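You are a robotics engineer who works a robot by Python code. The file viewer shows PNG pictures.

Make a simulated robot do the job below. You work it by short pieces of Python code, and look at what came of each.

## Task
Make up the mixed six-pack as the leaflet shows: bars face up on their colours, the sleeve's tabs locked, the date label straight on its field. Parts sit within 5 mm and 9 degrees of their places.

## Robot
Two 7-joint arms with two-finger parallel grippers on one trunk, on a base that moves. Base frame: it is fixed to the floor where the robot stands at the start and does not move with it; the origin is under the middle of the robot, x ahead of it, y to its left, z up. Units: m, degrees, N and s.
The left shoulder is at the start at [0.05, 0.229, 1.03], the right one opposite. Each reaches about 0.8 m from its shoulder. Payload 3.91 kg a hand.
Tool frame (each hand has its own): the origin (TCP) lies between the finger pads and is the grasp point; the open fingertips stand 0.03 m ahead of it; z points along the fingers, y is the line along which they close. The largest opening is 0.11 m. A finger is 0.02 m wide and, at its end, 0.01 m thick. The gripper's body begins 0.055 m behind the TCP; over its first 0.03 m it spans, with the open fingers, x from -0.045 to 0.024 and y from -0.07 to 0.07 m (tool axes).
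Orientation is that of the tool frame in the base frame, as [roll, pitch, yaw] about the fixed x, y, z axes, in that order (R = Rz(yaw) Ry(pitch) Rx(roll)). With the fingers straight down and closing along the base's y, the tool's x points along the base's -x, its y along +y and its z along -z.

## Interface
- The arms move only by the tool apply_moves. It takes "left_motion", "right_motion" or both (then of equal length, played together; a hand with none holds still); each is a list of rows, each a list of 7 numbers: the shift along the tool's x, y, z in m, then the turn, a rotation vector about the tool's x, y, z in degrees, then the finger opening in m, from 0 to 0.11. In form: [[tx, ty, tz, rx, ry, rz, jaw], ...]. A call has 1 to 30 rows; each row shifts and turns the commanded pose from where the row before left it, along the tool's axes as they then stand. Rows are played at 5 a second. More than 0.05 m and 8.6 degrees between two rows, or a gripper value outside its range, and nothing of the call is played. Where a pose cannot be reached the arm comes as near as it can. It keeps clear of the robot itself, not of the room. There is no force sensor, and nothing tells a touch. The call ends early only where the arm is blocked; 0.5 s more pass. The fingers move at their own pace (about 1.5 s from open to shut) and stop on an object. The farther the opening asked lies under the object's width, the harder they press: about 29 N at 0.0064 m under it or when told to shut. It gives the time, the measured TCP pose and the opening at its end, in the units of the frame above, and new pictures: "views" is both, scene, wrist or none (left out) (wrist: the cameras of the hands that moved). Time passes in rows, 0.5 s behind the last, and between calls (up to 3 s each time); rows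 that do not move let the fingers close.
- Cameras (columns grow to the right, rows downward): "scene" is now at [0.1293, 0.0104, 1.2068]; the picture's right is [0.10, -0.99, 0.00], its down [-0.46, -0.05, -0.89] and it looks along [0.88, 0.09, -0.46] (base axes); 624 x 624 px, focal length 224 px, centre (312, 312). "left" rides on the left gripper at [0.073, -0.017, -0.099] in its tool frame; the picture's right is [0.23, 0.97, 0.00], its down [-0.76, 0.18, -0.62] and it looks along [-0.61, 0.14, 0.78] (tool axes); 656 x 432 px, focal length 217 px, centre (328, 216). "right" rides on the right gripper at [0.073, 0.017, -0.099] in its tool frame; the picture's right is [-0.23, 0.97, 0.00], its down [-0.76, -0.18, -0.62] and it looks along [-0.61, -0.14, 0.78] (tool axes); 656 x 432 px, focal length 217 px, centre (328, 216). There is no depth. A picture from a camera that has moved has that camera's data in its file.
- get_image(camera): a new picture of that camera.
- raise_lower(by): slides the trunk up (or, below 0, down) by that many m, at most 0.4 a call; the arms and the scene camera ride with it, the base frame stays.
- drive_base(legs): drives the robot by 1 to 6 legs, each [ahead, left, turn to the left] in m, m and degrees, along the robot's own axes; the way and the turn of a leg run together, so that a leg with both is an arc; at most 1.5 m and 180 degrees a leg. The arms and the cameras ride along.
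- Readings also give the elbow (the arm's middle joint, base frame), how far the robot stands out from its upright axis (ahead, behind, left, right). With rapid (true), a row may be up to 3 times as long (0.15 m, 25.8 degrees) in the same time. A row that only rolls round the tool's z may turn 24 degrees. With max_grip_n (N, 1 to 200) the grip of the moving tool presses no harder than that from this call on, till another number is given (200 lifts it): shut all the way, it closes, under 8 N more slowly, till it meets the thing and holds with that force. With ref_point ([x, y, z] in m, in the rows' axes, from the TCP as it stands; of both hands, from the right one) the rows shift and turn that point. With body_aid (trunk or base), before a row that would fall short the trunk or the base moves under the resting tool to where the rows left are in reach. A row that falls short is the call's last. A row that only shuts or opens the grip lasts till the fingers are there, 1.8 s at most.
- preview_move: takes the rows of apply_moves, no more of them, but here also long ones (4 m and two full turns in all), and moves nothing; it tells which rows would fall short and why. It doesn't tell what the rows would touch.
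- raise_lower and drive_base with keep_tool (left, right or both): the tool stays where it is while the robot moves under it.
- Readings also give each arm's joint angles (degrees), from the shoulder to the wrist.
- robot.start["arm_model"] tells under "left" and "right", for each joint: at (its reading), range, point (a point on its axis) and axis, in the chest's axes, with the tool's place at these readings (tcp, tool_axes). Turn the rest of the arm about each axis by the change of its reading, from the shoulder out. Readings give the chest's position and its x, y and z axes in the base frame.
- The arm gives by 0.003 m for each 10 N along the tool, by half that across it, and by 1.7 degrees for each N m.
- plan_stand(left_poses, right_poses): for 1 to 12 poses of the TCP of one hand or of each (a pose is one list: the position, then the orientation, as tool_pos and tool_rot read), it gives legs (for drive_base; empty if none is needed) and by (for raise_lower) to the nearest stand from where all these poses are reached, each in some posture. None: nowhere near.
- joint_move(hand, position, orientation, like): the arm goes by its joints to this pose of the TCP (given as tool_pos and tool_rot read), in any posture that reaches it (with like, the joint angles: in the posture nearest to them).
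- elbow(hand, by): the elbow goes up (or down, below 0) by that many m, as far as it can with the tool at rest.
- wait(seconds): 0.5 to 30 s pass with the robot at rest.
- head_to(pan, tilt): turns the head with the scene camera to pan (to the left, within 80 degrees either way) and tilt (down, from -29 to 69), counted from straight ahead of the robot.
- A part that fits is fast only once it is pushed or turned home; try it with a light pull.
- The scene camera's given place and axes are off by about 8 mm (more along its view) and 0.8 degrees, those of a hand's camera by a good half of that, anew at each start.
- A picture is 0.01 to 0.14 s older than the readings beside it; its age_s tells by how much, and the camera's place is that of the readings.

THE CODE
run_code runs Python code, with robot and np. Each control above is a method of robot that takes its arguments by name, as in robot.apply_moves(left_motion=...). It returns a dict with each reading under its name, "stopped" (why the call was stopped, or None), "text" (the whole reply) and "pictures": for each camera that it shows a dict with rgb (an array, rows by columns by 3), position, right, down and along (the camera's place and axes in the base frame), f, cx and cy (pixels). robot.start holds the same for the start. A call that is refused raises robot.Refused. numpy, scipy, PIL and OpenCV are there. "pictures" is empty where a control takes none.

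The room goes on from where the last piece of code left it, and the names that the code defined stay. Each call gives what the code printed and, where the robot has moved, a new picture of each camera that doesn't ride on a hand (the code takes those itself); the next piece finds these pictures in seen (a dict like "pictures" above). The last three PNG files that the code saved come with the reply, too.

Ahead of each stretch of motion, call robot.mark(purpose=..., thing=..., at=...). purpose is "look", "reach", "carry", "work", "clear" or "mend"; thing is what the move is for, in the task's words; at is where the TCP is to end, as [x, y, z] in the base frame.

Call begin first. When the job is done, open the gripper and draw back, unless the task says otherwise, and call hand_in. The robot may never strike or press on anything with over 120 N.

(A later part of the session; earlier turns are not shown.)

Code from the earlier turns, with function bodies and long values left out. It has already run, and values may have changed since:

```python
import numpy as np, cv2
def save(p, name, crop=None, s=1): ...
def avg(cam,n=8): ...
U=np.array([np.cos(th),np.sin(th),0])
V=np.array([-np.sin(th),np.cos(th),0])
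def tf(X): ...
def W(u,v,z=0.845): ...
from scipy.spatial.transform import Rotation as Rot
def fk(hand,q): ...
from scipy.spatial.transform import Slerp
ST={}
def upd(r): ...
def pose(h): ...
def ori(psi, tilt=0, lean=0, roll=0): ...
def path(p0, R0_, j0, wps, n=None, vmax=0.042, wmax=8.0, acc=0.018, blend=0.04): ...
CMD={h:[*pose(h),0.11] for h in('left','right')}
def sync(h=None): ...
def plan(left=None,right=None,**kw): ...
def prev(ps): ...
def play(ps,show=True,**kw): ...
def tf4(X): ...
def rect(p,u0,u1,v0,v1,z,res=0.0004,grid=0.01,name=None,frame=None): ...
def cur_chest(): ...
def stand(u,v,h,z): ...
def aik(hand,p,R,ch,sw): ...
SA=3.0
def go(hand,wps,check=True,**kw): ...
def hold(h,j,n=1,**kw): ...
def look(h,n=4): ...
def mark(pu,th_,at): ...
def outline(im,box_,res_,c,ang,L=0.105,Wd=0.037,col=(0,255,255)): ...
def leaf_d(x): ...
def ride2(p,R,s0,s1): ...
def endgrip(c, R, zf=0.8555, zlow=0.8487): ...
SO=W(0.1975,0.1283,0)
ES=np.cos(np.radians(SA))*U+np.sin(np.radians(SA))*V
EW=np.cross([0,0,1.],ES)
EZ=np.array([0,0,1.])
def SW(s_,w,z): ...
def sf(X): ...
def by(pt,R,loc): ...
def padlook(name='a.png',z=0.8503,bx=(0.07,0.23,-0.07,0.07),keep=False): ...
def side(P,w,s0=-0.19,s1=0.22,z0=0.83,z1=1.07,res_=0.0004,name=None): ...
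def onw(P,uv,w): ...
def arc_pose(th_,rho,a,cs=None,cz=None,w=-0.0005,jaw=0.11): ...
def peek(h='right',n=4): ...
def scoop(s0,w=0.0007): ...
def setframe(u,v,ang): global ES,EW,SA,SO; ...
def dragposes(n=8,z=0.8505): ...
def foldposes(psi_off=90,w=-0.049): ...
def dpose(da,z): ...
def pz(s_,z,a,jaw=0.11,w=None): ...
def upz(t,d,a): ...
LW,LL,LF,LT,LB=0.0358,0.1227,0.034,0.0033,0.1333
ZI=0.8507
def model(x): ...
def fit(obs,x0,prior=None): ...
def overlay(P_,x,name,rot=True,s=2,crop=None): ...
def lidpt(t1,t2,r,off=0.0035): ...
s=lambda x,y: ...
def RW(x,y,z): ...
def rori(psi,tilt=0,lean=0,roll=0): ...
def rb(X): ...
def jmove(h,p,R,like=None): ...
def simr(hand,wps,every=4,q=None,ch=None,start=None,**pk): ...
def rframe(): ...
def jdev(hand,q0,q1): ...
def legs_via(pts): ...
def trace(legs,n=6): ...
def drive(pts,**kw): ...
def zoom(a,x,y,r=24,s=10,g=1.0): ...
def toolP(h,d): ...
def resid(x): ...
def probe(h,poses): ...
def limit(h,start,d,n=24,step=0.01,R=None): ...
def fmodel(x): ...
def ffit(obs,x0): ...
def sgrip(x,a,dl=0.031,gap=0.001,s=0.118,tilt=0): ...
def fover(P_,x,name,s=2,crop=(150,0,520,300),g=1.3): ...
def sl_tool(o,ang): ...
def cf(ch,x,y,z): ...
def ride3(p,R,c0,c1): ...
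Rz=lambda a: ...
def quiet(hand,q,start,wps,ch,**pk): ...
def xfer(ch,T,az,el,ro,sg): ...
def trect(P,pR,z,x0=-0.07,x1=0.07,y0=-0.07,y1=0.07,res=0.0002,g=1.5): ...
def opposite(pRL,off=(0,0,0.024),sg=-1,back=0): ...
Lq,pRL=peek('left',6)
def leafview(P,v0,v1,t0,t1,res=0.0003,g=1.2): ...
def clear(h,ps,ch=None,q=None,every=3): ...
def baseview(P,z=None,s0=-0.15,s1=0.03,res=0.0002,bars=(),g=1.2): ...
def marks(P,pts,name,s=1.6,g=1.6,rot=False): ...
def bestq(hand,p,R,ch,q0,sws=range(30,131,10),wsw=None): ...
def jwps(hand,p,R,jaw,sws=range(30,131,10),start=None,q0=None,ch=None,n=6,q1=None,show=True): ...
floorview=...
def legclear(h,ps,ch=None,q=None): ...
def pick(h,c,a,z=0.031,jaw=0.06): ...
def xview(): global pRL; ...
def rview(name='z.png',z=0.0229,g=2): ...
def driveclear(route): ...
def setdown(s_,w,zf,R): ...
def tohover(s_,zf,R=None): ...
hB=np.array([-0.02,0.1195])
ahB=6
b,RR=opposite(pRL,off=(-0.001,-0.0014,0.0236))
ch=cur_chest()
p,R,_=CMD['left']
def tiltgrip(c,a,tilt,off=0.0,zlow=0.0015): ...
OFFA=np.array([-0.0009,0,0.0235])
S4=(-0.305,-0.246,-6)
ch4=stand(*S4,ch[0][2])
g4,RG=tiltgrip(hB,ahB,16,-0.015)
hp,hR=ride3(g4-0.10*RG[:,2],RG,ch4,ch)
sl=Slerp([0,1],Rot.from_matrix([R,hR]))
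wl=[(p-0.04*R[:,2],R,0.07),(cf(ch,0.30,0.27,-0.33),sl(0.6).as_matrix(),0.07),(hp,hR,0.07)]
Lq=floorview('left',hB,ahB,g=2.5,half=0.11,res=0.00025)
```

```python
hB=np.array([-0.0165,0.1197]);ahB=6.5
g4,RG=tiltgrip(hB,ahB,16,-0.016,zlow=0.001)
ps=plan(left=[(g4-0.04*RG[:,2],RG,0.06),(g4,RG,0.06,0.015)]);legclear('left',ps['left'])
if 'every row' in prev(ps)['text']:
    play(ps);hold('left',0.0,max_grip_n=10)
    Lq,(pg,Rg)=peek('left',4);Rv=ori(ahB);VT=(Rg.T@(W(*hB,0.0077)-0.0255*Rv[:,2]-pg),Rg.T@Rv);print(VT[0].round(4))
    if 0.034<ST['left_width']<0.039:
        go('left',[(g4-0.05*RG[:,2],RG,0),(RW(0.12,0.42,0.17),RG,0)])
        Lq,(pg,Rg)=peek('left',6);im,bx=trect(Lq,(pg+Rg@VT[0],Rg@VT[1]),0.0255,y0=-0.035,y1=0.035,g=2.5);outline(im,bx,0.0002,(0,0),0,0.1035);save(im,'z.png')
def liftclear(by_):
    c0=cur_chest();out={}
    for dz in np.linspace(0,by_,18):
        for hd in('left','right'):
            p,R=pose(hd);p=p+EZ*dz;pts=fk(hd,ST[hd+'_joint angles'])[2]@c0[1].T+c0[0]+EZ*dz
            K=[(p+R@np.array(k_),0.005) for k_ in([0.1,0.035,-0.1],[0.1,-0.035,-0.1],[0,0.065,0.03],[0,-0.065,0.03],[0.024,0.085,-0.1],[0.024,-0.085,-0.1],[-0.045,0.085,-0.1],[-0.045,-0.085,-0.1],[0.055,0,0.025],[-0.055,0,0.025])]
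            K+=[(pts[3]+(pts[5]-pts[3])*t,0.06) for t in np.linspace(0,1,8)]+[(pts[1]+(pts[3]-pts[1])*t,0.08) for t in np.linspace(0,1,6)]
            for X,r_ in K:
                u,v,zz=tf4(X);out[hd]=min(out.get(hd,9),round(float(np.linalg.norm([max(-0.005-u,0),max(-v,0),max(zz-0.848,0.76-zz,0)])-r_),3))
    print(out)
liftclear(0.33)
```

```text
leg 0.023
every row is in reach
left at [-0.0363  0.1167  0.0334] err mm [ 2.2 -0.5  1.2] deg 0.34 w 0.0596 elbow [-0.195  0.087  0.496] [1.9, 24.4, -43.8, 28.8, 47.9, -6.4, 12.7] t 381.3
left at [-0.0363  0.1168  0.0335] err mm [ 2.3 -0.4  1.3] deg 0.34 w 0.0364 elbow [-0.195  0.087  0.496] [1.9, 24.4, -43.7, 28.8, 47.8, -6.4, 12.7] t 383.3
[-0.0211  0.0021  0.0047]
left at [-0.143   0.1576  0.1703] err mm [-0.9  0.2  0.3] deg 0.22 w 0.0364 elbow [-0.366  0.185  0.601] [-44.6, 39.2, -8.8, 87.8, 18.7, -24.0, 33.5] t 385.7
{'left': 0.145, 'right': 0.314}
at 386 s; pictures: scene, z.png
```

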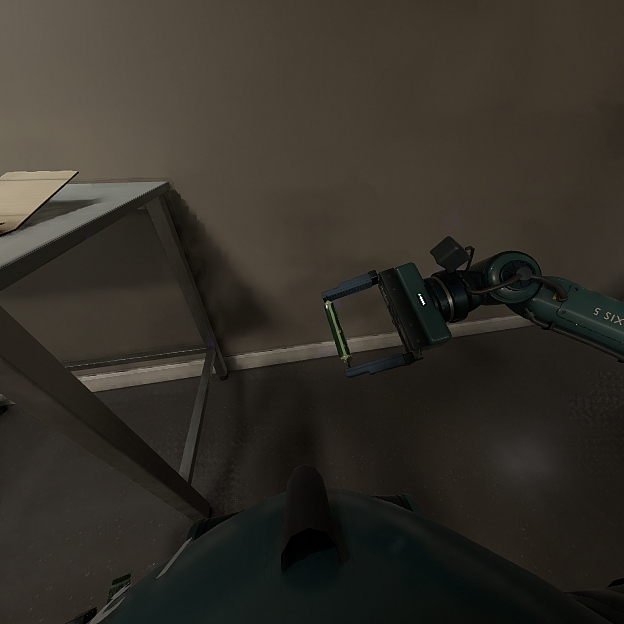

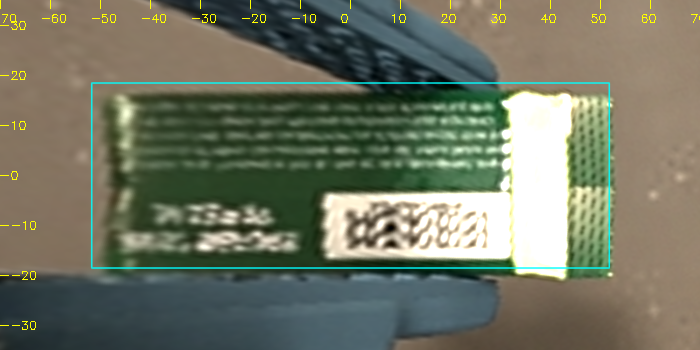

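```python
VT[0][1]=0;VT[0][0]+=0.001
def pinch(t1,t2,r=0.09,ov=0.011,dn=0.0,o=None):
    o=SW(0,0,ZI-0.001) if o is None else o;a,T=np.radians(t1),np.radians(t1+t2)
    d=np.cos(T)*ES+np.sin(T)*EZ;nin=-np.sin(T)*ES+np.cos(T)*EZ
    c=o+LW*(np.cos(a)*ES+np.sin(a)*EZ)+r*d+dn*nin+EW*(-0.055+ov);R=np.c_[d,np.cross(EW,d),EW]
    return c-0.0297*EW,R
def lpush(s_,z,w,beta=30,jaw=0.0,side=1):
    # left hand pointing +s, beta below level, closing line upright; the lower finger's pad tip at (s,w,z)
    b_=np.radians(beta);zt=np.cos(b_)*ES-np.sin(b_)*EZ;x=side*EW;R=np.c_[x,np.cross(zt,x),zt];up=np.sin(b_)*ES+np.cos(b_)*EZ
    return SW(s_,w,z)-0.0297*zt+up*jaw/2,R
SO0=SO.copy();setframe(0.189,0.1055,0)
for st_ in[(-0.07,-0.41,70),(-0.05,-0.44,75),(-0.1,-0.42,65)]:
    c=stand(*st_,1.113);print(st_)
    p0,R0_=pinch(13,0)
    for sw in(60,90,120):
        for q,El,m in aik('right',p0,R0_,c,sw):
            if abs(q[0])>120: continue
            wps=[(*pinch(t1,t2),0) for t1,t2 in((35,12),(60,30),(80,52),(90,87))]
            q2,me,mm,md,n,pts=quiet('right',q,(p0,R0_,0),wps,c);print('  R',sw,q.round(0),tf(El),'->',q2.round(0),round(me,3),round(mm),tf(pts[3]))
    for side in(1,-1):
      for sw in(60,90,120):
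        for q,El,m in aik('left',*lpush(-0.128,0.86,-0.01,30,0,side),c,sw):
            if abs(q[0])<120: print('  L',side,sw,q.round(0),round(m),tf(El))
SO=SO0
```

```text
(-0.07, -0.41, 70)
  R 60 [  86.   51. -132.  107.  -54.  -58.   39.] [ 0.45  -0.327  1.085] -> [  98.    2. -147.  114.  -15.  -95. -123.] 0.0 0 [ 0.27  -0.151  1.138]
  R 60 [  86.   51. -132.  107.  126.   58. -141.] [ 0.45  -0.327  1.085] -> [  49.   30.  -91.  114.  -44.  -66. -172.] 0.171 0 [ 0.364 -0.294  0.929]
  R 90 [ 47.  58. -81. 107. -59. -37.  22.] [ 0.445 -0.403  0.991] -> [  80.   21. -125.  114.  -31.  -85. -147.] 0.0 20 [ 0.351 -0.203  1.048]
  R 90 [  47.   58.  -81.  107.  121.   37. -158.] [ 0.445 -0.403  0.991] -> [  48.   30.  -91.  114.  -44.  -66. -172.] 0.187 0 [ 0.364 -0.295  0.928]
  R 120 [ 14.  45. -36. 107. -49. -17. -10.] [ 0.386 -0.449  0.897] -> [  61.   29. -105.  114.  -40.  -74. -163.] 0.0 9 [ 0.37  -0.258  0.973]
  R 120 [ 14.  45. -36. 107. 131.  17. 170.] [ 0.386 -0.449  0.897] -> [  61.   29. -105.  114.  140.   74.   17.] 0.0 4 [ 0.37  -0.258  0.973]
  L 1 60 [ 100.   40. -131.   98. -160.  -14.  154.] 4 [-0.361  0.01   1.142]
  L 1 60 [ 100.   40. -131.   98.   20.   14.  -26.] 16 [-0.361  0.01   1.142]
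  L 1 90 [  71.   48.  -90.   98.  116.  -24. -137.] 35 [-0.401 -0.014  1.039]
  L 1 90 [ 71.  48. -90.  98. -64.  24.  43.] 46 [-0.401 -0.014  1.039]
  L 1 120 [  41.   40.  -49.   98.   89.  -47. -129.] 43 [-0.386 -0.058  0.937]
  L 1 120 [ 41.  40. -49.  98. -91.  47.  51.] 46 [-0.386 -0.058  0.937]
  L -1 60 [ 100.   40. -131.   98. -160.  -14.  -26.] 4 [-0.361  0.01   1.142]
  L -1 60 [ 100.   40. -131.   98.   20.   14.  154.] 16 [-0.361  0.01   1.142]
  L -1 90 [ 71.  48. -90.  98. 116. -24.  43.] 46 [-0.401 -0.014  1.039]
  L -1 90 [  71.   48.  -90.   98.  -64.   24. -137.] 35 [-0.401 -0.014  1.039]
  L -1 120 [ 41.  40. -49.  98.  89. -47.  51.] 46 [-0.386 -0.058  0.937]
  L -1 120 [  41.   40.  -49.   98.  -91.   47. -129.] 43 [-0.386 -0.058  0.937]
(-0.05, -0.44, 75)
  R 60 [  86.   52. -132.  107.  -50.  -61.   37.] [ 0.463 -0.316  1.085] -> [  98.    2. -147.  111.  -10.  -95. -122.] 0.0 0 [ 0.266 -0.153  1.14 ]
  R 60 [  86.   52. -132.  107.  130.   61. -143.] [ 0.463 -0.316  1.085] -> [  49.   30.  -89.  111.  -43.  -68. -172.] 0.182 0 [ 0.37  -0.283  0.929]
  R 90 [ 46.  59. -80. 107. -56. -41.  19.] [ 0.464 -0.392  0.991] -> [  79.   21. -123.  111.  -29.  -86. -147.] 0.0 21 [ 0.353 -0.199  1.046]
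  R 90 [  46.   59.  -80.  107.  124.   41. -161.] [ 0.464 -0.392  0.991] -> [  49.   30.  -90.  111.  -42.  -68. -171.] 0.196 0 [ 0.37  -0.282  0.93 ]
  R 120 [ 13.  46. -35. 107. -48. -21. -10.] [ 0.408 -0.442  0.897] -> [  60.   29. -102.  111.  -39.  -75. -164.] 0.0 8 [ 0.374 -0.252  0.968]
  R 120 [ 13.  46. -35. 107. 132.  21. 170.] [ 0.408 -0.442  0.897] -> [  60.   29. -102.  111.  141.   75.   16.] 0.0 5 [ 0.374 -0.252  0.968]
  L 1 60 [  97.   34. -128.   87.   10.   23.  -16.] 19 [-0.346 -0.035  1.133]
  L 1 90 [  73.   41.  -91.   87.  129.  -31. -151.] 21 [-0.379 -0.056  1.039]
  L 1 90 [ 73.  41. -91.  87. -51.  31.  29.] 56 [-0.379 -0.056  1.039]
  L 1 120 [  48.   35.  -53.   87.   97.  -50. -139.] 33 [-0.363 -0.092  0.946]
  L 1 120 [ 48.  35. -53.  87. -83.  50.  41.] 57 [-0.363 -0.092  0.946]
  L -1 60 [  97.   34. -128.   87.   10.   23.  164.] 8 [-0.346 -0.035  1.133]
  L -1 90 [ 73.  41. -91.  87. 129. -31.  29.] 35 [-0.379 -0.056  1.039]
  L -1 90 [  73.   41.  -91.   87.  -51.   31. -151.] 21 [-0.379 -0.056  1.039]
  L -1 120 [ 48.  35. -53.  87.  97. -50.  41.] 57 [-0.363 -0.092  0.946]
  L -1 120 [  48.   35.  -53.   87.  -83.   50. -139.] 33 [-0.363 -0.092  0.946]
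(-0.1, -0.42, 65)
  R 60 [  86.   45. -130.   98.  -57.  -52.   46.] [ 0.414 -0.353  1.082] -> [  98.    2. -147.  109.  -18.  -87. -121.] 0.0 0 [ 0.262 -0.192  1.141]
  R 60 [  86.   45. -130.   98.  123.   52. -134.] [ 0.414 -0.353  1.082] -> [  48.   29.  -87.  109.  -43.  -56. -172.] 0.167 0 [ 0.338 -0.337  0.926]
  R 90 [ 53.  52. -85.  98. -64. -31.  29.] [ 0.41  -0.419  0.992] -> [  88.   15. -134.  109.  -28.  -81. -136.] 0.0 13 [ 0.315 -0.224  1.089]
  R 90 [  53.   52.  -85.   98.  116.   31. -151.] [ 0.41  -0.419  0.992] -> [  48.   29.  -87.  109.  -43.  -56. -172.] 0.184 0 [ 0.337 -0.338  0.925]
  R 120 [ 24.  42. -43.  98. -52. -11.  -4.] [ 0.355 -0.455  0.901] -> [  73.   24. -116.  109.  -36.  -71. -151.] 0.0 21 [ 0.346 -0.269  1.021]
  L 1 60 [ 100.   42. -131.   98. -155.  -12.  151.] 9 [-0.365  0.021  1.142]
  L 1 60 [ 100.   42. -131.   98.   25.   12.  -29.] 16 [-0.365  0.021  1.142]
  L 1 90 [  70.   50.  -89.   98.  111.  -23. -132.] 40 [-4.060e-01 -1.000e-03  1.039e+00]
  L 1 90 [ 70.  50. -89.  98. -69.  23.  48.] 46 [-4.060e-01 -1.000e-03  1.039e+00]
  L 1 120 [  40.   42.  -47.   98.   87.  -45. -126.] 46 [-0.393 -0.045  0.937]
  L 1 120 [ 40.  42. -47.  98. -93.  45.  54.] 46 [-0.393 -0.045  0.937]
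  L -1 60 [ 100.   42. -131.   98. -155.  -12.  -29.] 9 [-0.365  0.021  1.142]
  L -1 60 [ 100.   42. -131.   98.   25.   12.  151.] 16 [-0.365  0.021  1.142]
  L -1 90 [ 70.  50. -89.  98. 111. -23.  48.] 46 [-4.060e-01 -1.000e-03  1.039e+00]
  L -1 90 [  70.   50.  -89.   98.  -69.   23. -132.] 40 [-4.060e-01 -1.000e-03  1.039e+00]
  L -1 120 [ 40.  42. -47.  98.  87. -45.  54.] 46 [-0.393 -0.045  0.937]
  L -1 120 [  40.   42.  -47.   98.  -93.   45. -126.] 46 [-0.393 -0.045  0.937]
at 386 s; pictures: none, as the robot has not moved
```

```python
setframe(0.189,0.1255,0);F2=(-0.075,-0.41,70)
mark('mend','hazelnut bars: carry them to the sleeve',SW(-0.06,0,0.91))
r=upd(robot.raise_lower(by=0.331));sync();print(r['stopped'],'short' in r['text'],ST['chest position'])
driveclear([F2]);trace(legs_via([F2]))
```

```text
None False [0.3037, -0.4311, 1.1122]
{'rwall': 0.073}
[-0.288 -0.294] 6 | [-0.258 -0.335] 19 | [-0.22  -0.369] 32 | [-0.175 -0.393] 45 | [-0.126 -0.407] 57 | [-0.075 -0.41 ] 70 |
at 390 s; pictures: scene
```

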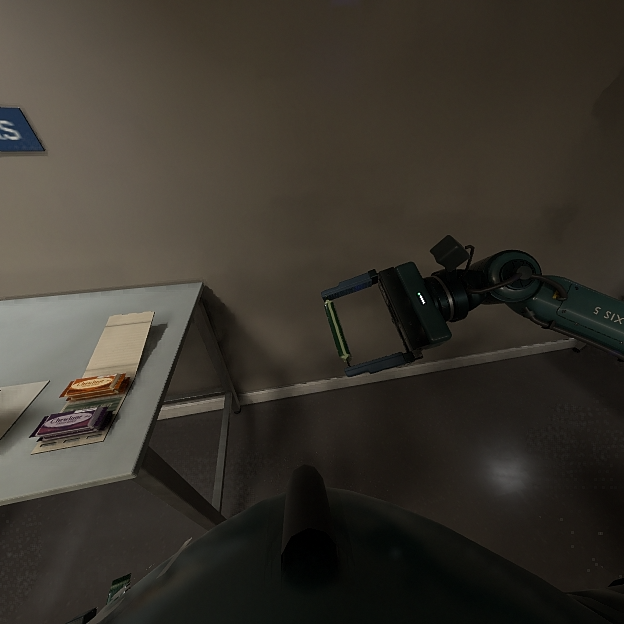

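```python
drive([F2]);ch=cur_chest();OFF=OFFA.copy()
RT=ori(SA+180);hv=SW(-0.0602,0,0.905)-RT@OFF
for q in aik('right',hv,RT,ch,90): print(q[0].round(0))
q1=bestq('right',hv+EZ*0.05,RT,ch,np.array([85,10,-88,60,-93,90,105]))
wr=jwps('right',hv+EZ*0.05,RT,0,q1=q1)+[(hv,RT,0)];q,ps=simr('right',wr,every=4);clear('right',ps)
XF3=((0.33,-0.03,-0.07),-90,20,120,-1)
def unv(pR): R=pR[1]@VT[1].T;return pR[0]-R@VT[0],R
av,RLv=xfer(ch,*XF3)[0];a,RL=unv((av,RLv));a2=a-0.08*RLv[:,2]
p,R,_=CMD['left'];sl=Slerp([0,1],Rot.from_matrix([R,RL]))
for m,f_ in[((0.30,0.33,-0.33),0.3),((0.32,0.31,-0.30),0.2),((0.32,0.31,-0.36),0.3)]:
    wl=[(cf(ch,*m),sl(f_).as_matrix(),0),(a2,RL,0)];q,me,mm,md,n,pts=quiet('left',ST['left_joint angles'],CMD['left'],wl,ch,blend=0.12);print(m,f_,q.round(0),round(me,3),round(mm),round(md),n,end=' ');clear('left',path(*CMD['left'],wl,blend=0.12))
```

```text
None (array([-0.074, -0.415]), 67.9) t 393.7 [0.406, 0.295, 0.488, 0.572]
clock: 393.7
left_tool_pos: [0.1739, -0.3571, 0.5014]
left_tool_rot: [-179.8, 16.1, -87.9]
left_width: 0.0364
left_joint angles: [-45.2, 39.3, -8.3, 88.6, 18.7, -24.3, 33.6]
left_elbow: [0.1302, -0.5781, 0.9253]
right_tool_pos: [0.704, -0.2279, 1.074]
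right_tool_rot: [125.9, -54.9, -131.1]
right_width: 0.1034
right_joint angles: [64.5, 65.3, -55.8, 129.8, -51.2, 44.7, -71.1]
right_elbow: [1.0923, -0.4572, 1.059]
trunk travel left (down, up): [-0.333, 0.17]
robot x, y, heading: [0.5648, -0.5498, 79.7]
stands out: [0.406, 0.295, 0.488, 0.572]
chest position: [0.5645, -0.5505, 1.1126]
chest axes: [[0.1823, 0.9833, 0.0001], [-0.9833, 0.1823, -0.0002], [-0.0002, -0.0001, 1.0]]
head pan, tilt: [-5.0, 38.0]
cut short: leg 1
[ 91.  -4. -90.  43.  90. -91. -65.]
[ 91.  -4. -90.  43. -90.  91. 115.]
aim q [ 95.  -4. -88.  41. -88.  95. 114.]
0 [ 0.349 -0.077 -0.041] [ 66.  64. -57. 129. -52.  45. -67.] e 0.0000 elb [ 0.19 -0.5  -0.05] dq 4
4 [ 0.41  -0.061 -0.063] [ 74.  54. -67. 114. -55.  51. -40.] e 0.0000 elb [ 0.24 -0.47 -0.05] dq 7
8 [ 0.462 -0.038 -0.091] [ 83.  43. -77. 100. -57.  56. -11.] e 0.0000 elb [ 0.29 -0.43 -0.03] dq 7
12 [ 0.503 -0.016 -0.118] [ 90.  32. -86.  86. -59.  62.  17.] e 0.0000 elb [ 0.32 -0.38  0.  ] dq 6
16 [ 0.534  0.002 -0.139] [ 96.  21. -96.  73. -59.  67.  46.] e 0.0000 elb [ 0.35 -0.32  0.03] dq 6
20 [ 0.557  0.012 -0.147] [ 101.    9. -104.   60.  -60.   74.   75.] e 0.0000 elb [ 0.35 -0.26  0.05] dq 7
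24 [ 0.573  0.016 -0.139] [ 105.   -1. -112.   49.  -61.   81.  103.] e 0.0000 elb [ 0.35 -0.2   0.07] dq 7
28 [ 0.578  0.017 -0.184] [ 101.   -6. -116.   43.  -62.   80.  112.] e 0.0000 elb [ 0.35 -0.18  0.05] dq 1
maxerr 0.0000 limmargin 15 rows 29
leaflet 0.036 table 0.050 max u 0.522
(0.3, 0.33, -0.33) 0.3 [-13.  26. -15. 130. 132. -43. -26.] 0.0 2 17 21 leaflet 0.313 table 0.076 max u 0.043
(0.32, 0.31, -0.3) 0.2 [-13.  23. -13. 130. 129. -45. -23.] 0.0 8 10 23 leaflet 0.308 table 0.075 max u 0.043
(0.32, 0.31, -0.36) 0.3 [-12.  28. -17. 130. 136. -41. -29.] 0.0 3 26 21 leaflet 0.306 table 0.068 max u 0.043
at 394 s; pictures: scene
```

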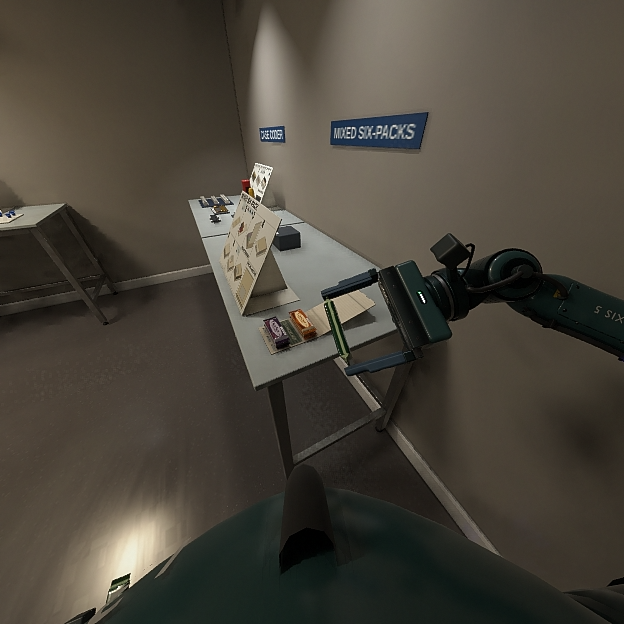

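```python
XF3=((0.35,-0.03,-0.07),-90,20,120,-1);av,RLv=xfer(ch,*XF3)[0];a,RL=unv((av,RLv));a2=a-0.08*RLv[:,2];sl=Slerp([0,1],Rot.from_matrix([R,RL]))
best=None
for m in[(0.32,0.31,-0.30),(0.35,0.30,-0.30),(0.36,0.33,-0.28),(0.34,0.28,-0.36)]:
    for f_ in(0.05,0.12,0.2,0.3):
        wl=[(cf(ch,*m),sl(f_).as_matrix(),0),(a2,RL,0)];q,me,mm,md,n,pts=quiet('left',ST['left_joint angles'],CMD['left'],wl,ch,blend=0.12)
        if me<1e-3 and q[5]<0 and(best is None or mm-md/3>best[0]): best=(mm-md/3,m,f_,wl,q,mm)
print(best[1:3],best[4].round(0),best[5]);ps=plan(left=best[3],right=wr,blend=0.1);clear('left',ps['left']);clear('right',ps['right']);legclear('left',ps['left']);print(len(ps['left']))
print('hand gap',min(np.linalg.norm(p+R@np.array(k)-(pl+Rl@(VT[0]+VT[1]@[x,0,0.025]))) for k in([0.095,0.017,-0.1],[0,0.06,0.03],[0,-0.06,0.03],[0,0.09,-0.1],[0,-0.09,-0.1]) for x in(-0.05,0,0.05) for (p,R,_),(pl,Rl,_2) in zip(ps['right'],ps['left'])))
prev(ps);
```

```text
((0.34, 0.28, -0.36), 0.3) [ -9.  23. -14. 126. 131. -44. -23.] 15.86157717823599
leaflet 0.287 table 0.046 max u 0.050
leaflet 0.036 table 0.050 max u 0.522
leg 0.089
29
hand gap 0.12335535853866973
every row is in reach
at 394 s; pictures: scene
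```

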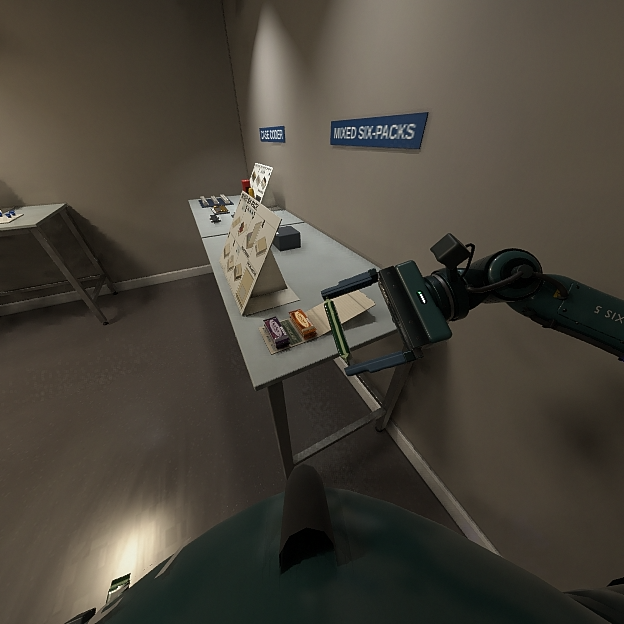

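```python
def td(x):
    u,v,z=tf4(x);return np.linalg.norm([max(-0.005-u,0),max(-v,0),max(z-0.848,0.76-z,0)])
m_=min(td(pl+Rl@(VT[0]+VT[1]@[x,y,0.03])) for x in(-0.052,0.052) for y in(-0.03,0.03) for pl,Rl,_ in ps['left']);print(m_)
if m_>0.03:
    mark('mend','hazelnut bar: onto its field',SW(-0.0602,0,0.882));play(ps)
    Rq=look('right',8);print(sf(CMD['right'][0]+CMD['right'][1]@OFF))
    save(np.hstack([baseview(Rq,res=0.00025),baseview(Rq,z=ZI+0.023,res=0.00025)]),'z.png');rview('z2.png',z=0.0235,g=1.5);save(np.rot90(Rq['rgb'],2),'r.png',s=1.5)
```

```text
0.054840131290871307
left at [-0.0044 -0.0841  0.9971] err mm [ 1.9 -0.2 -0.6] deg 0.45 w 0.0364 elbow [-0.384 -0.263  0.826] [-9.2, 22.3, -14.1, 126.5, 128.8, -44.6, -21.9] t 400.5
right at [0.1329 0.1262 0.9278] err mm [ 3.2  0.7 -0.7] deg 0.37 w 0.1034 elbow [ 0.228 -0.155  1.156] [99.8, -5.6, -114.0, 43.1, -65.1, 80.7, 112.0] t 400.5
[-5.73e-02  5.00e-04  9.04e-01]
at 401 s; pictures: scene, z.png, z2.png, r.png
```

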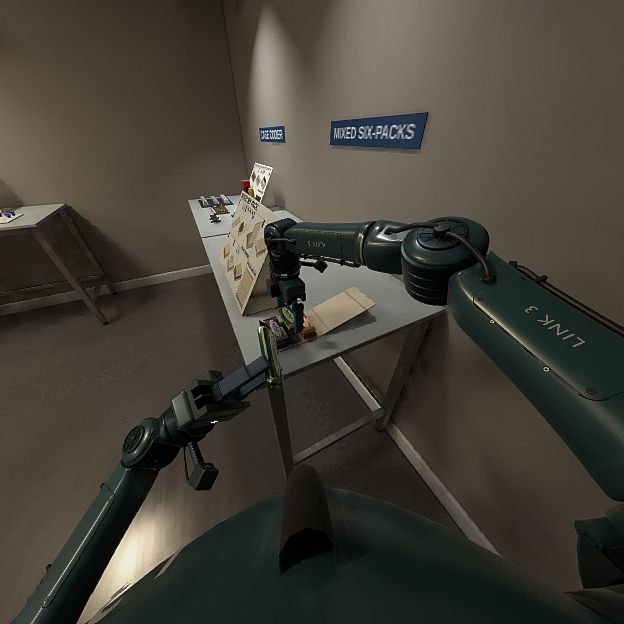

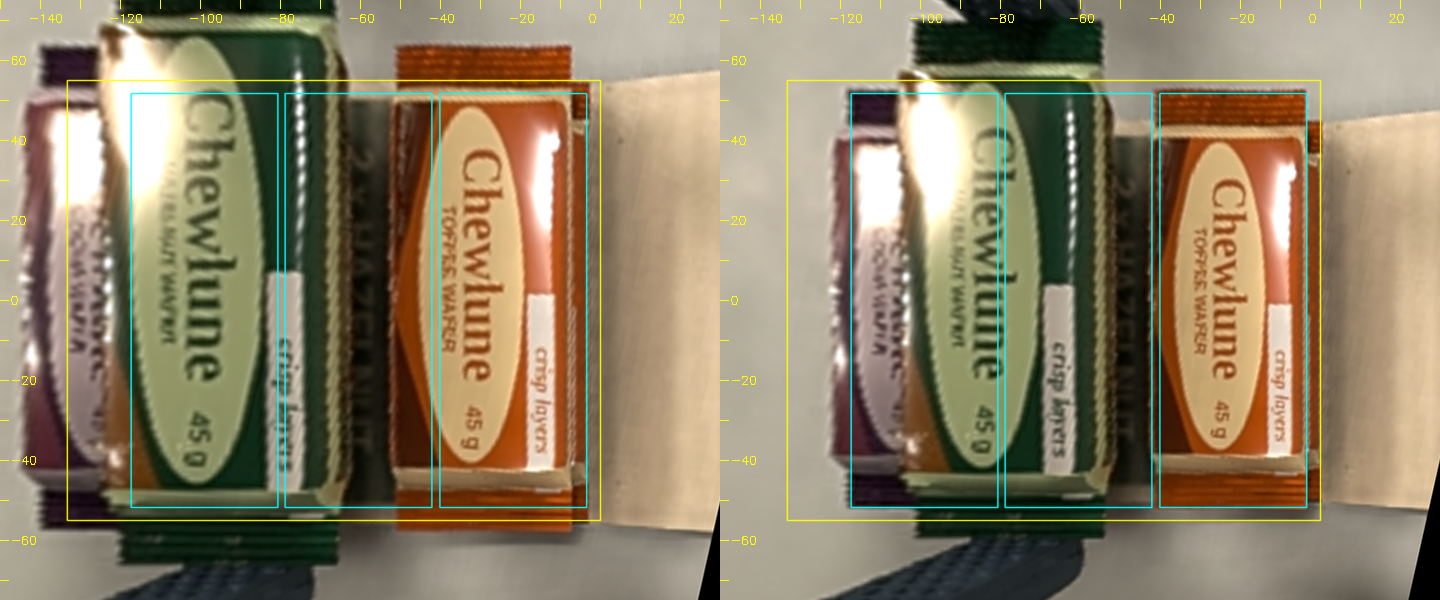

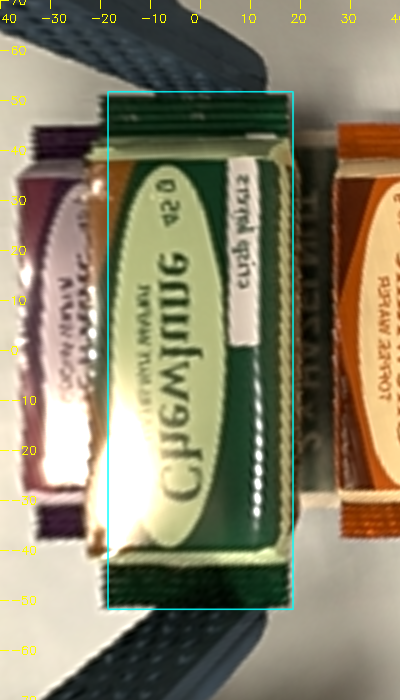

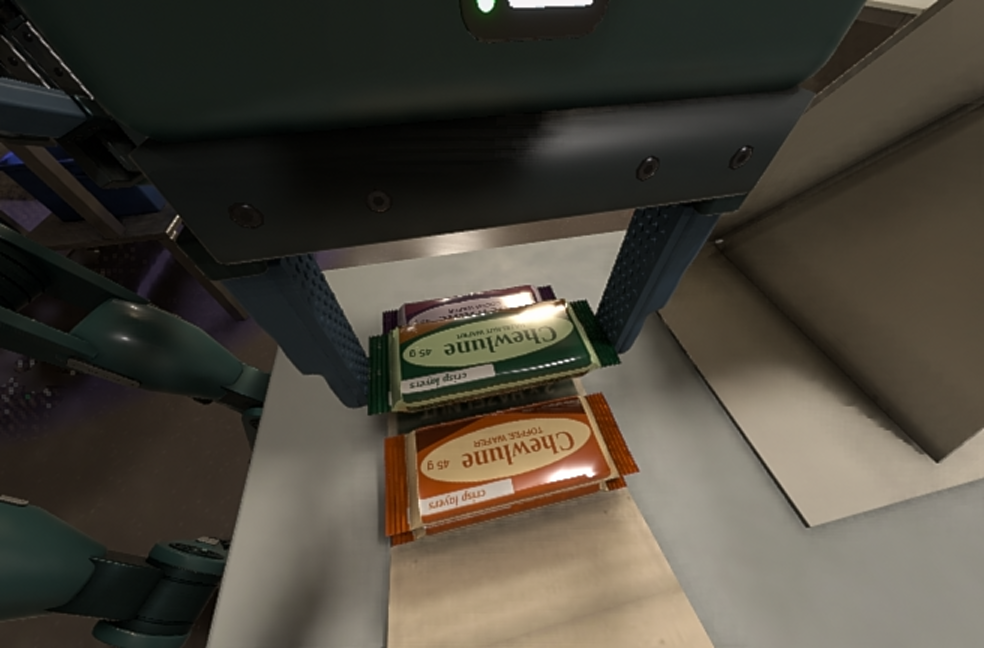

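```python
Rz_=lambda a:Rot.from_rotvec(EZ*np.radians(a)).as_matrix()
def baryaw(P,pR,z):  # fin ends in the sleeve frame
    return [sf(pR[0]+pR[1]@[x,y,z])[:2] for x,y in((-0.0012,0.047),(-0.0003,-0.047))]
print(baryaw(Rq,CMD['right'][:2],0.0235))
RT2=Rz_(0.5)@RT;print(baryaw(Rq,(SW(-0.0613,0,0.891)-RT2@OFF,RT2),0.0235))
go('right',[(SW(-0.0613,0,0.891)-RT2@OFF,RT2,0,0.008)])
Rq,pRR=peek('right',8);print(sf(pRR[0]+pRR[1]@OFF),baryaw(Rq,pRR,0.0235))
save(baseview(Rq,z=ZI+0.023,res=0.00015),'z.png')
```

```text
[array([-0.0573, -0.0465]), array([-0.057 ,  0.0475])]
[array([-0.0612, -0.047 ]), array([-0.0611,  0.047 ])]
right at [0.1265 0.1249 0.9155] err mm [-2.1 -0.6  1. ] deg 0.24 w 0.1034 elbow [ 0.224 -0.151  1.15 ] [98.6, -6.1, -114.4, 43.4, -65.6, 79.5, 112.8] t 401.3
[-0.0625  0.      0.8902] [array([-0.0625, -0.047 ]), array([-0.0622,  0.047 ])]
at 401 s; pictures: scene, z.png
```

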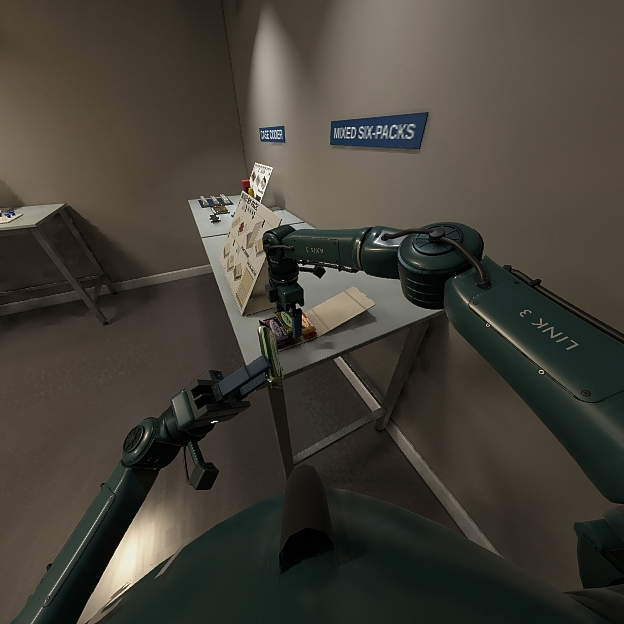

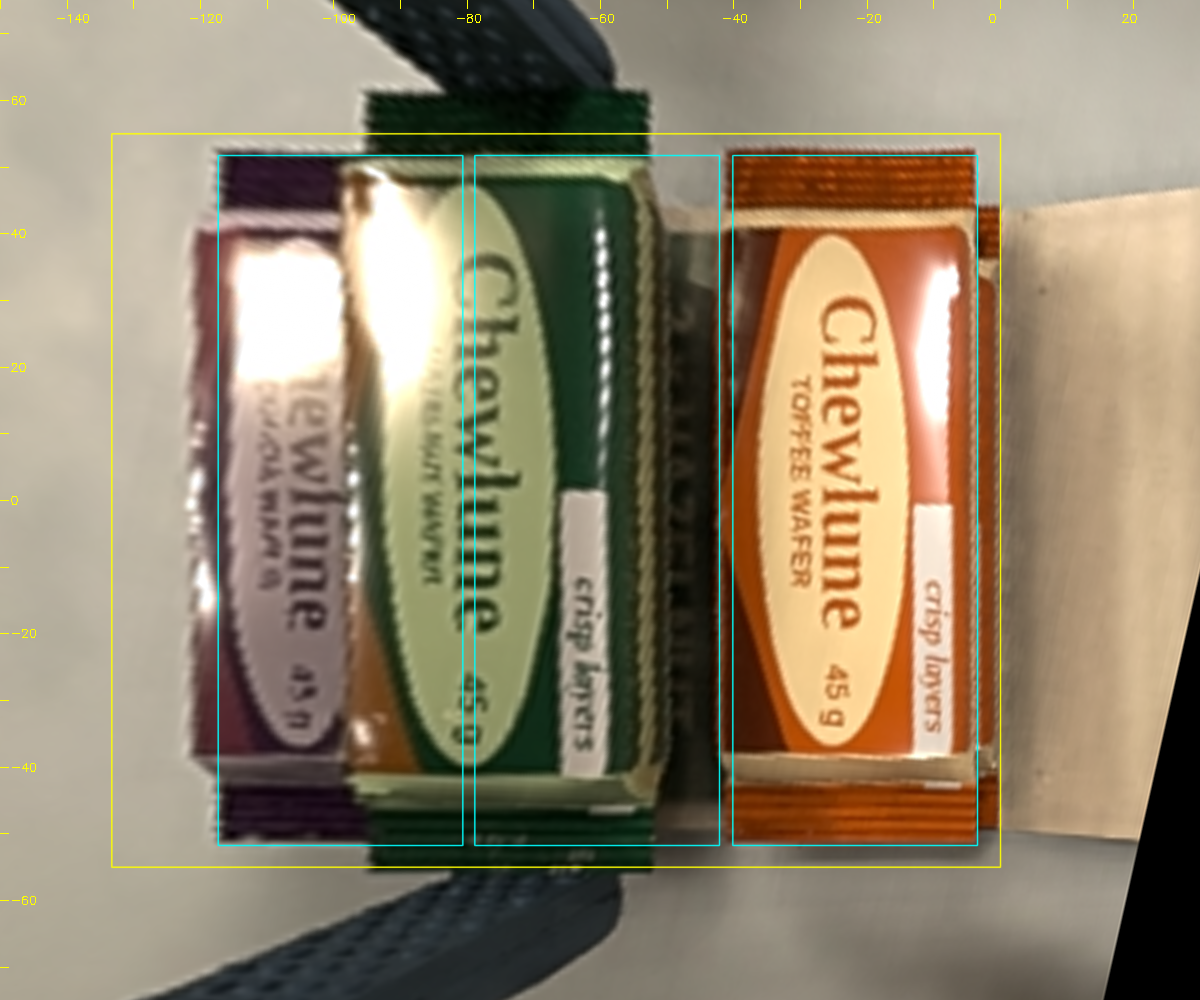

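```python
p,R,_=CMD['right'];d=ES*0.0011;dz=0.8902-0.8588
go('right',[(p+d-EZ*0.002,R,0,0.004),(p+d-EZ*dz,R,0,0.008)],blend=0.001)
Rq,pRR=peek('right',8);print(sf(pRR[0]+pRR[1]@OFF))
hold('right',0.11)
Rq,pRR=peek('right',8);save(np.hstack([baseview(Rq,z=ZI+0.0077,res=0.00025),baseview(Rq,z=ZI+0.023,res=0.00025)]),'z.png');save(np.rot90(Rq['rgb'],2),'r.png',s=1.6)
print([sf(pRR[0]+pRR[1]@[0,y,0.0297]) for y in(-0.055,0.055)])
Q=dict(Rq);rect(Q,0.0,0.2,-0.03,0.2,0.848,res=0.0003,name='map.png');
```

```text
right at [0.1276 0.1265 0.8875] err mm [-2.1  1.   4.4] deg 0.46 w 0.1034 elbow [ 0.223 -0.154  1.135] [95.7, -6.4, -115.2, 42.2, -66.6, 77.3, 112.2] t 402.8
[-0.0626 -0.0009  0.8646]
right at [0.1277 0.1266 0.8841] err mm [-2.   1.1  1. ] deg 0.46 w 0.1098 elbow [ 0.224 -0.153  1.133] [95.4, -6.4, -115.3, 42.4, -66.7, 77.0, 112.4] t 403.3
[array([-0.0608,  0.0561,  0.8542]), array([-0.0603, -0.0539,  0.8537])]
at 403 s; pictures: scene, z.png, r.png, map.png
```

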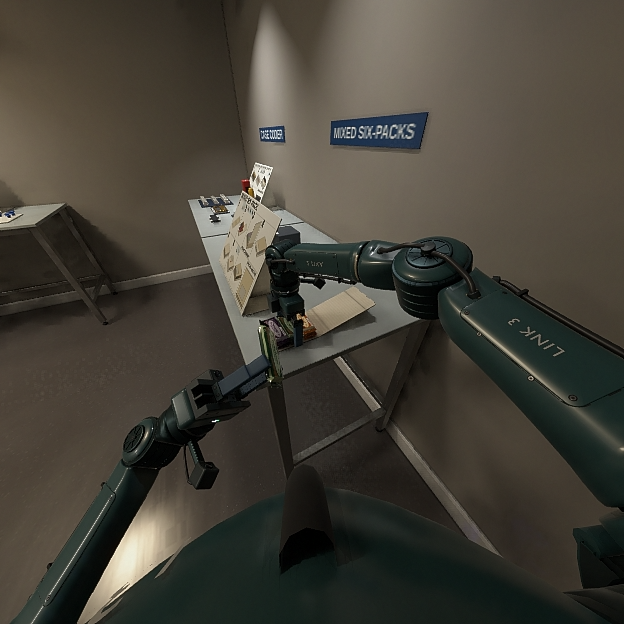

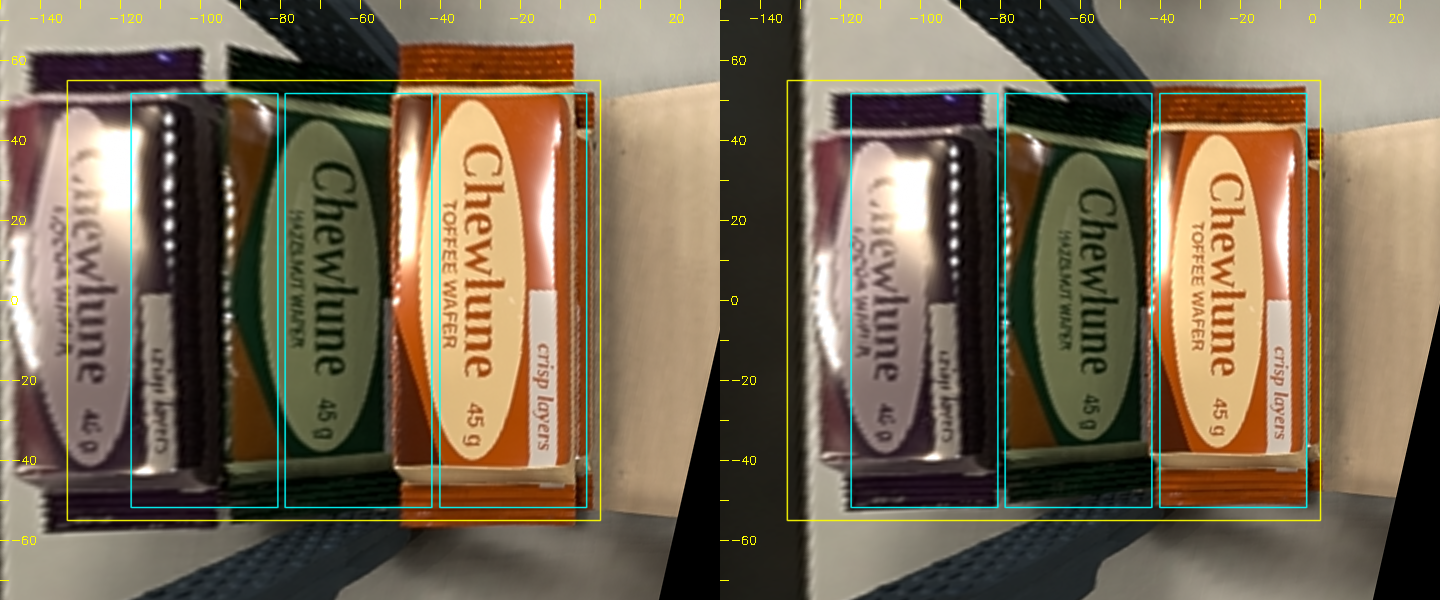

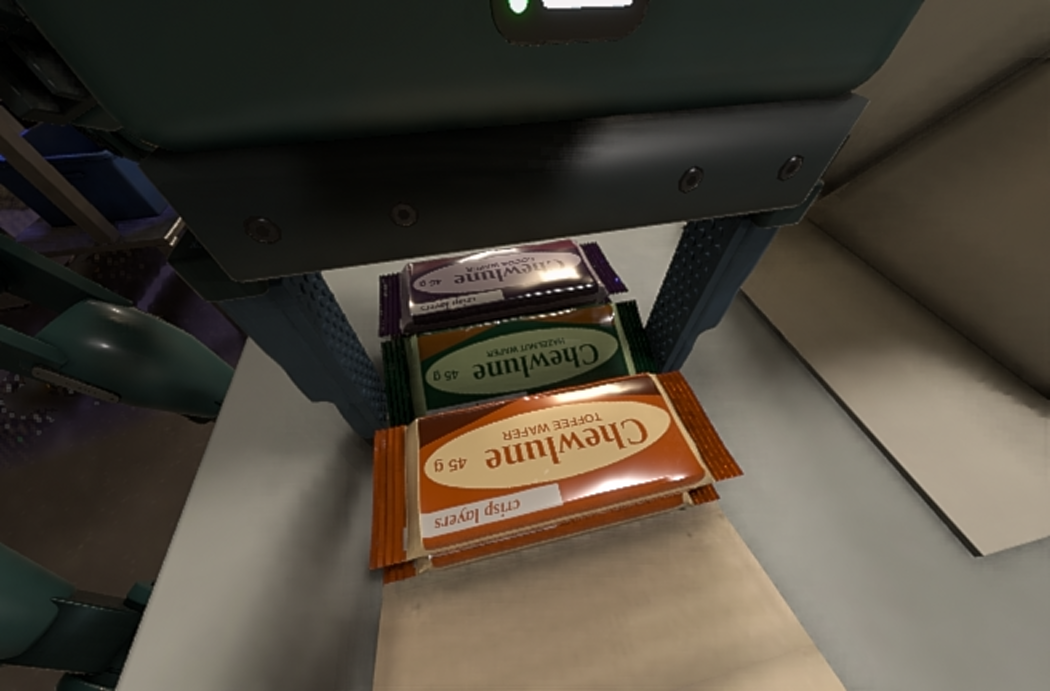

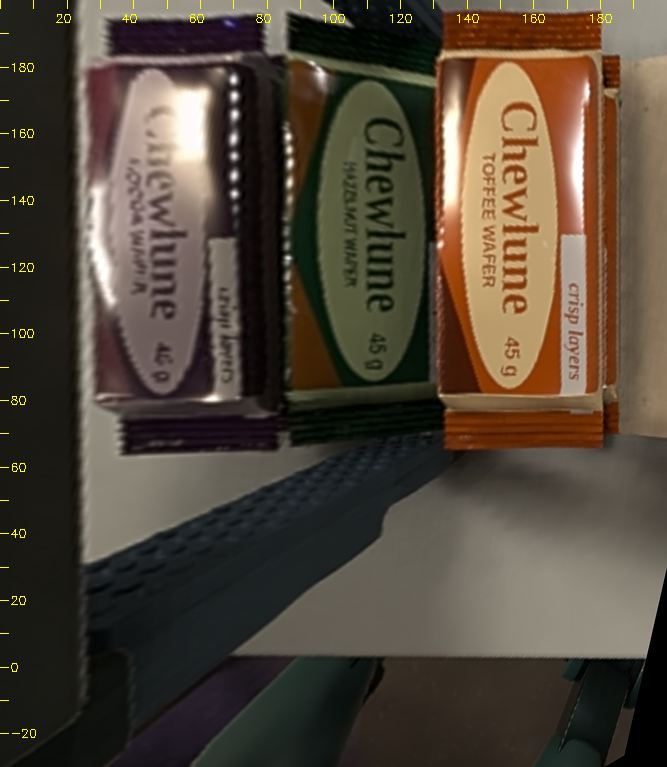

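```python
Lq,_=peek('left',10);save(Lq,'l.png',s=1.5)
def side2(P,w,s0=-0.15,s1=0.02,z0=0.835,z1=0.91,res=0.0002,g=1.5):
    ss=np.arange(s0,s1,res);zs=np.arange(z1,z0,-res);a_,b_=np.meshgrid(ss,zs);X=SO+a_[...,None]*ES+w*EW+b_[...,None]*EZ;d=X-P['position'];zz=d@P['along']
    mx=(P['cx']+P['f']*(d@P['right'])/zz-0.5).astype(np.float32);my=(P['cy']+P['f']*(d@P['down'])/zz-0.5).astype(np.float32)
    im=cv2.remap((np.asarray(P['rgb'])*g).astype(np.float32),mx,my,cv2.INTER_CUBIC).clip(0,255).astype(np.uint8)
    for k in range(int(np.ceil(s0*100)),int(np.floor(s1*100))+1):
        x=int(round((k/100-s0)/res));cv2.line(im,(x,0),(x,8),(255,255,0),1);cv2.putText(im,'%d'%(k*10),(x-12,22),0,0.4,(255,255,0),1)
    for k in range(int(np.ceil(z0*100)),int(np.floor(z1*100))+1):
        y=int(round((z1-k/100)/res));cv2.line(im,(0,y),(8,y),(255,255,0),1);cv2.putText(im,'%d'%(k*10),(10,y+4),0,0.4,(255,255,0),1)
    return im
Sx=avg('scene',10)
save(np.vstack([side2(Lq,-0.052),side2(Sx,-0.052)]),'z.png')
save(np.clip(np.rot90(Rq['rgb'],2)*1.8,0,255),'r.png',crop=(210,130,490,380),s=4)
```

```text
at 403 s; pictures: l.png, z.png, r.png
```

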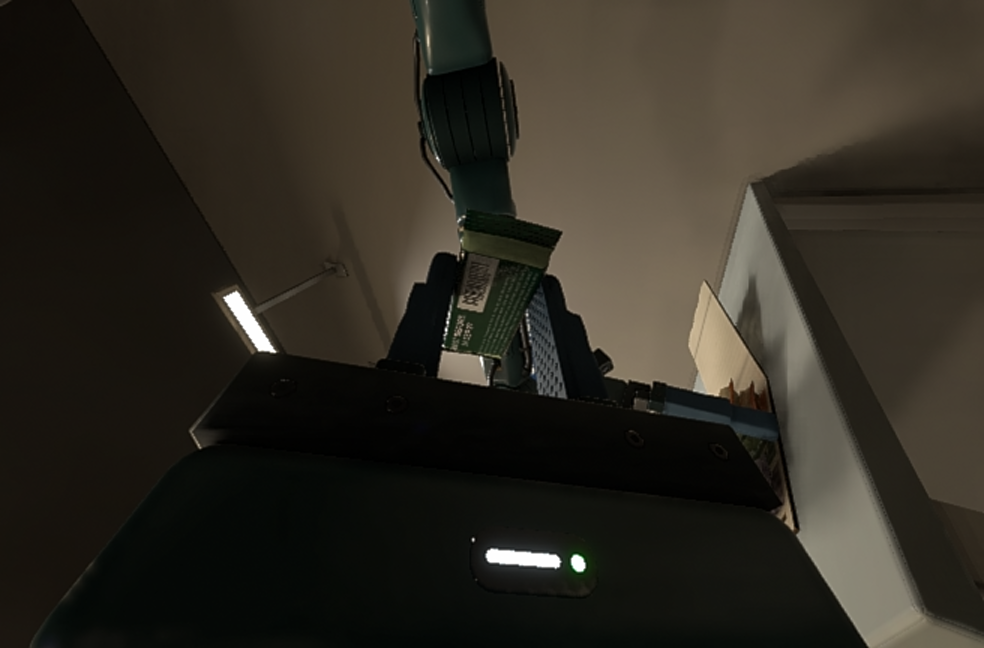

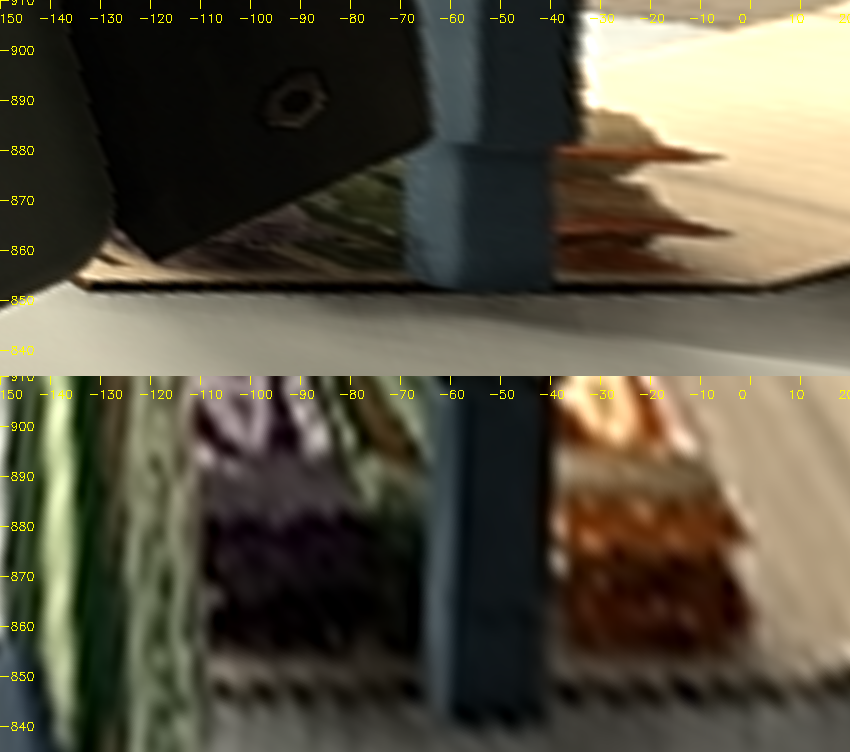

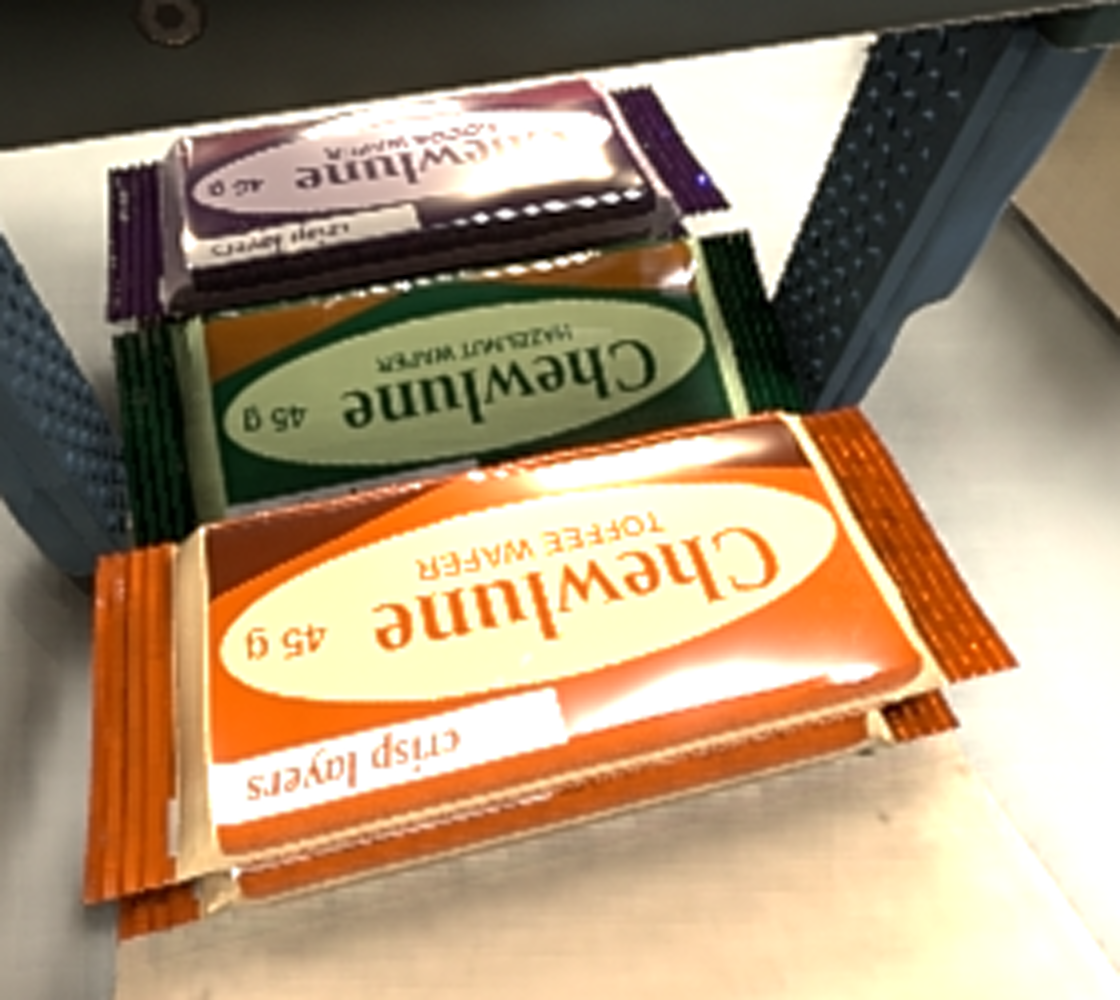

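```python
mark('mend','hazelnut bar: lay it flat between the stacks',SW(-0.0575,0,0.882))
look('right',1);p,R,_=CMD['right']
go('right',[(p+EZ*0.004,R,0.11,0.006)])
hold('right',0.0,max_grip_n=5)
Rq,pRR0=peek('right',6)
p,R,_=CMD['right'];go('right',[(p+ES*0.004,R,0,0.003)])
Rq,pRR=peek('right',8);print(sf(pRR0[0]),sf(pRR[0]))
save(np.hstack([baseview(Rq,z=ZI+0.0077,res=0.00025,g=1.6),baseview(Rq,z=ZI+0.023,res=0.00025,g=1.6)]),'z.png')
```

```text
right at [0.1279 0.1259 0.886 ] err mm [-0.6 -0.6 -1.7] deg 0.17 w 0.1098 elbow [ 0.227 -0.152  1.135] [95.8, -6.1, -115.2, 42.8, -66.6, 77.2, 112.4] t 403.8
right at [0.128  0.126  0.8861] err mm [-0.5 -0.5 -1.6] deg 0.17 w 0.1032 elbow [ 0.227 -0.152  1.135] [95.8, -6.1, -115.2, 42.8, -66.6, 77.2, 112.4] t 404.8
right at [0.1331 0.1259 0.8861] err mm [ 0.6 -0.5 -1.6] deg 0.17 w 0.1032 elbow [ 0.228 -0.154  1.134] [95.8, -5.6, -115.2, 43.0, -66.6, 77.1, 112.2] t 405.5
[-5.980e-02  2.000e-04  8.874e-01] [-5.630e-02 -1.000e-04  8.866e-01]
at 406 s; pictures: scene, z.png
```

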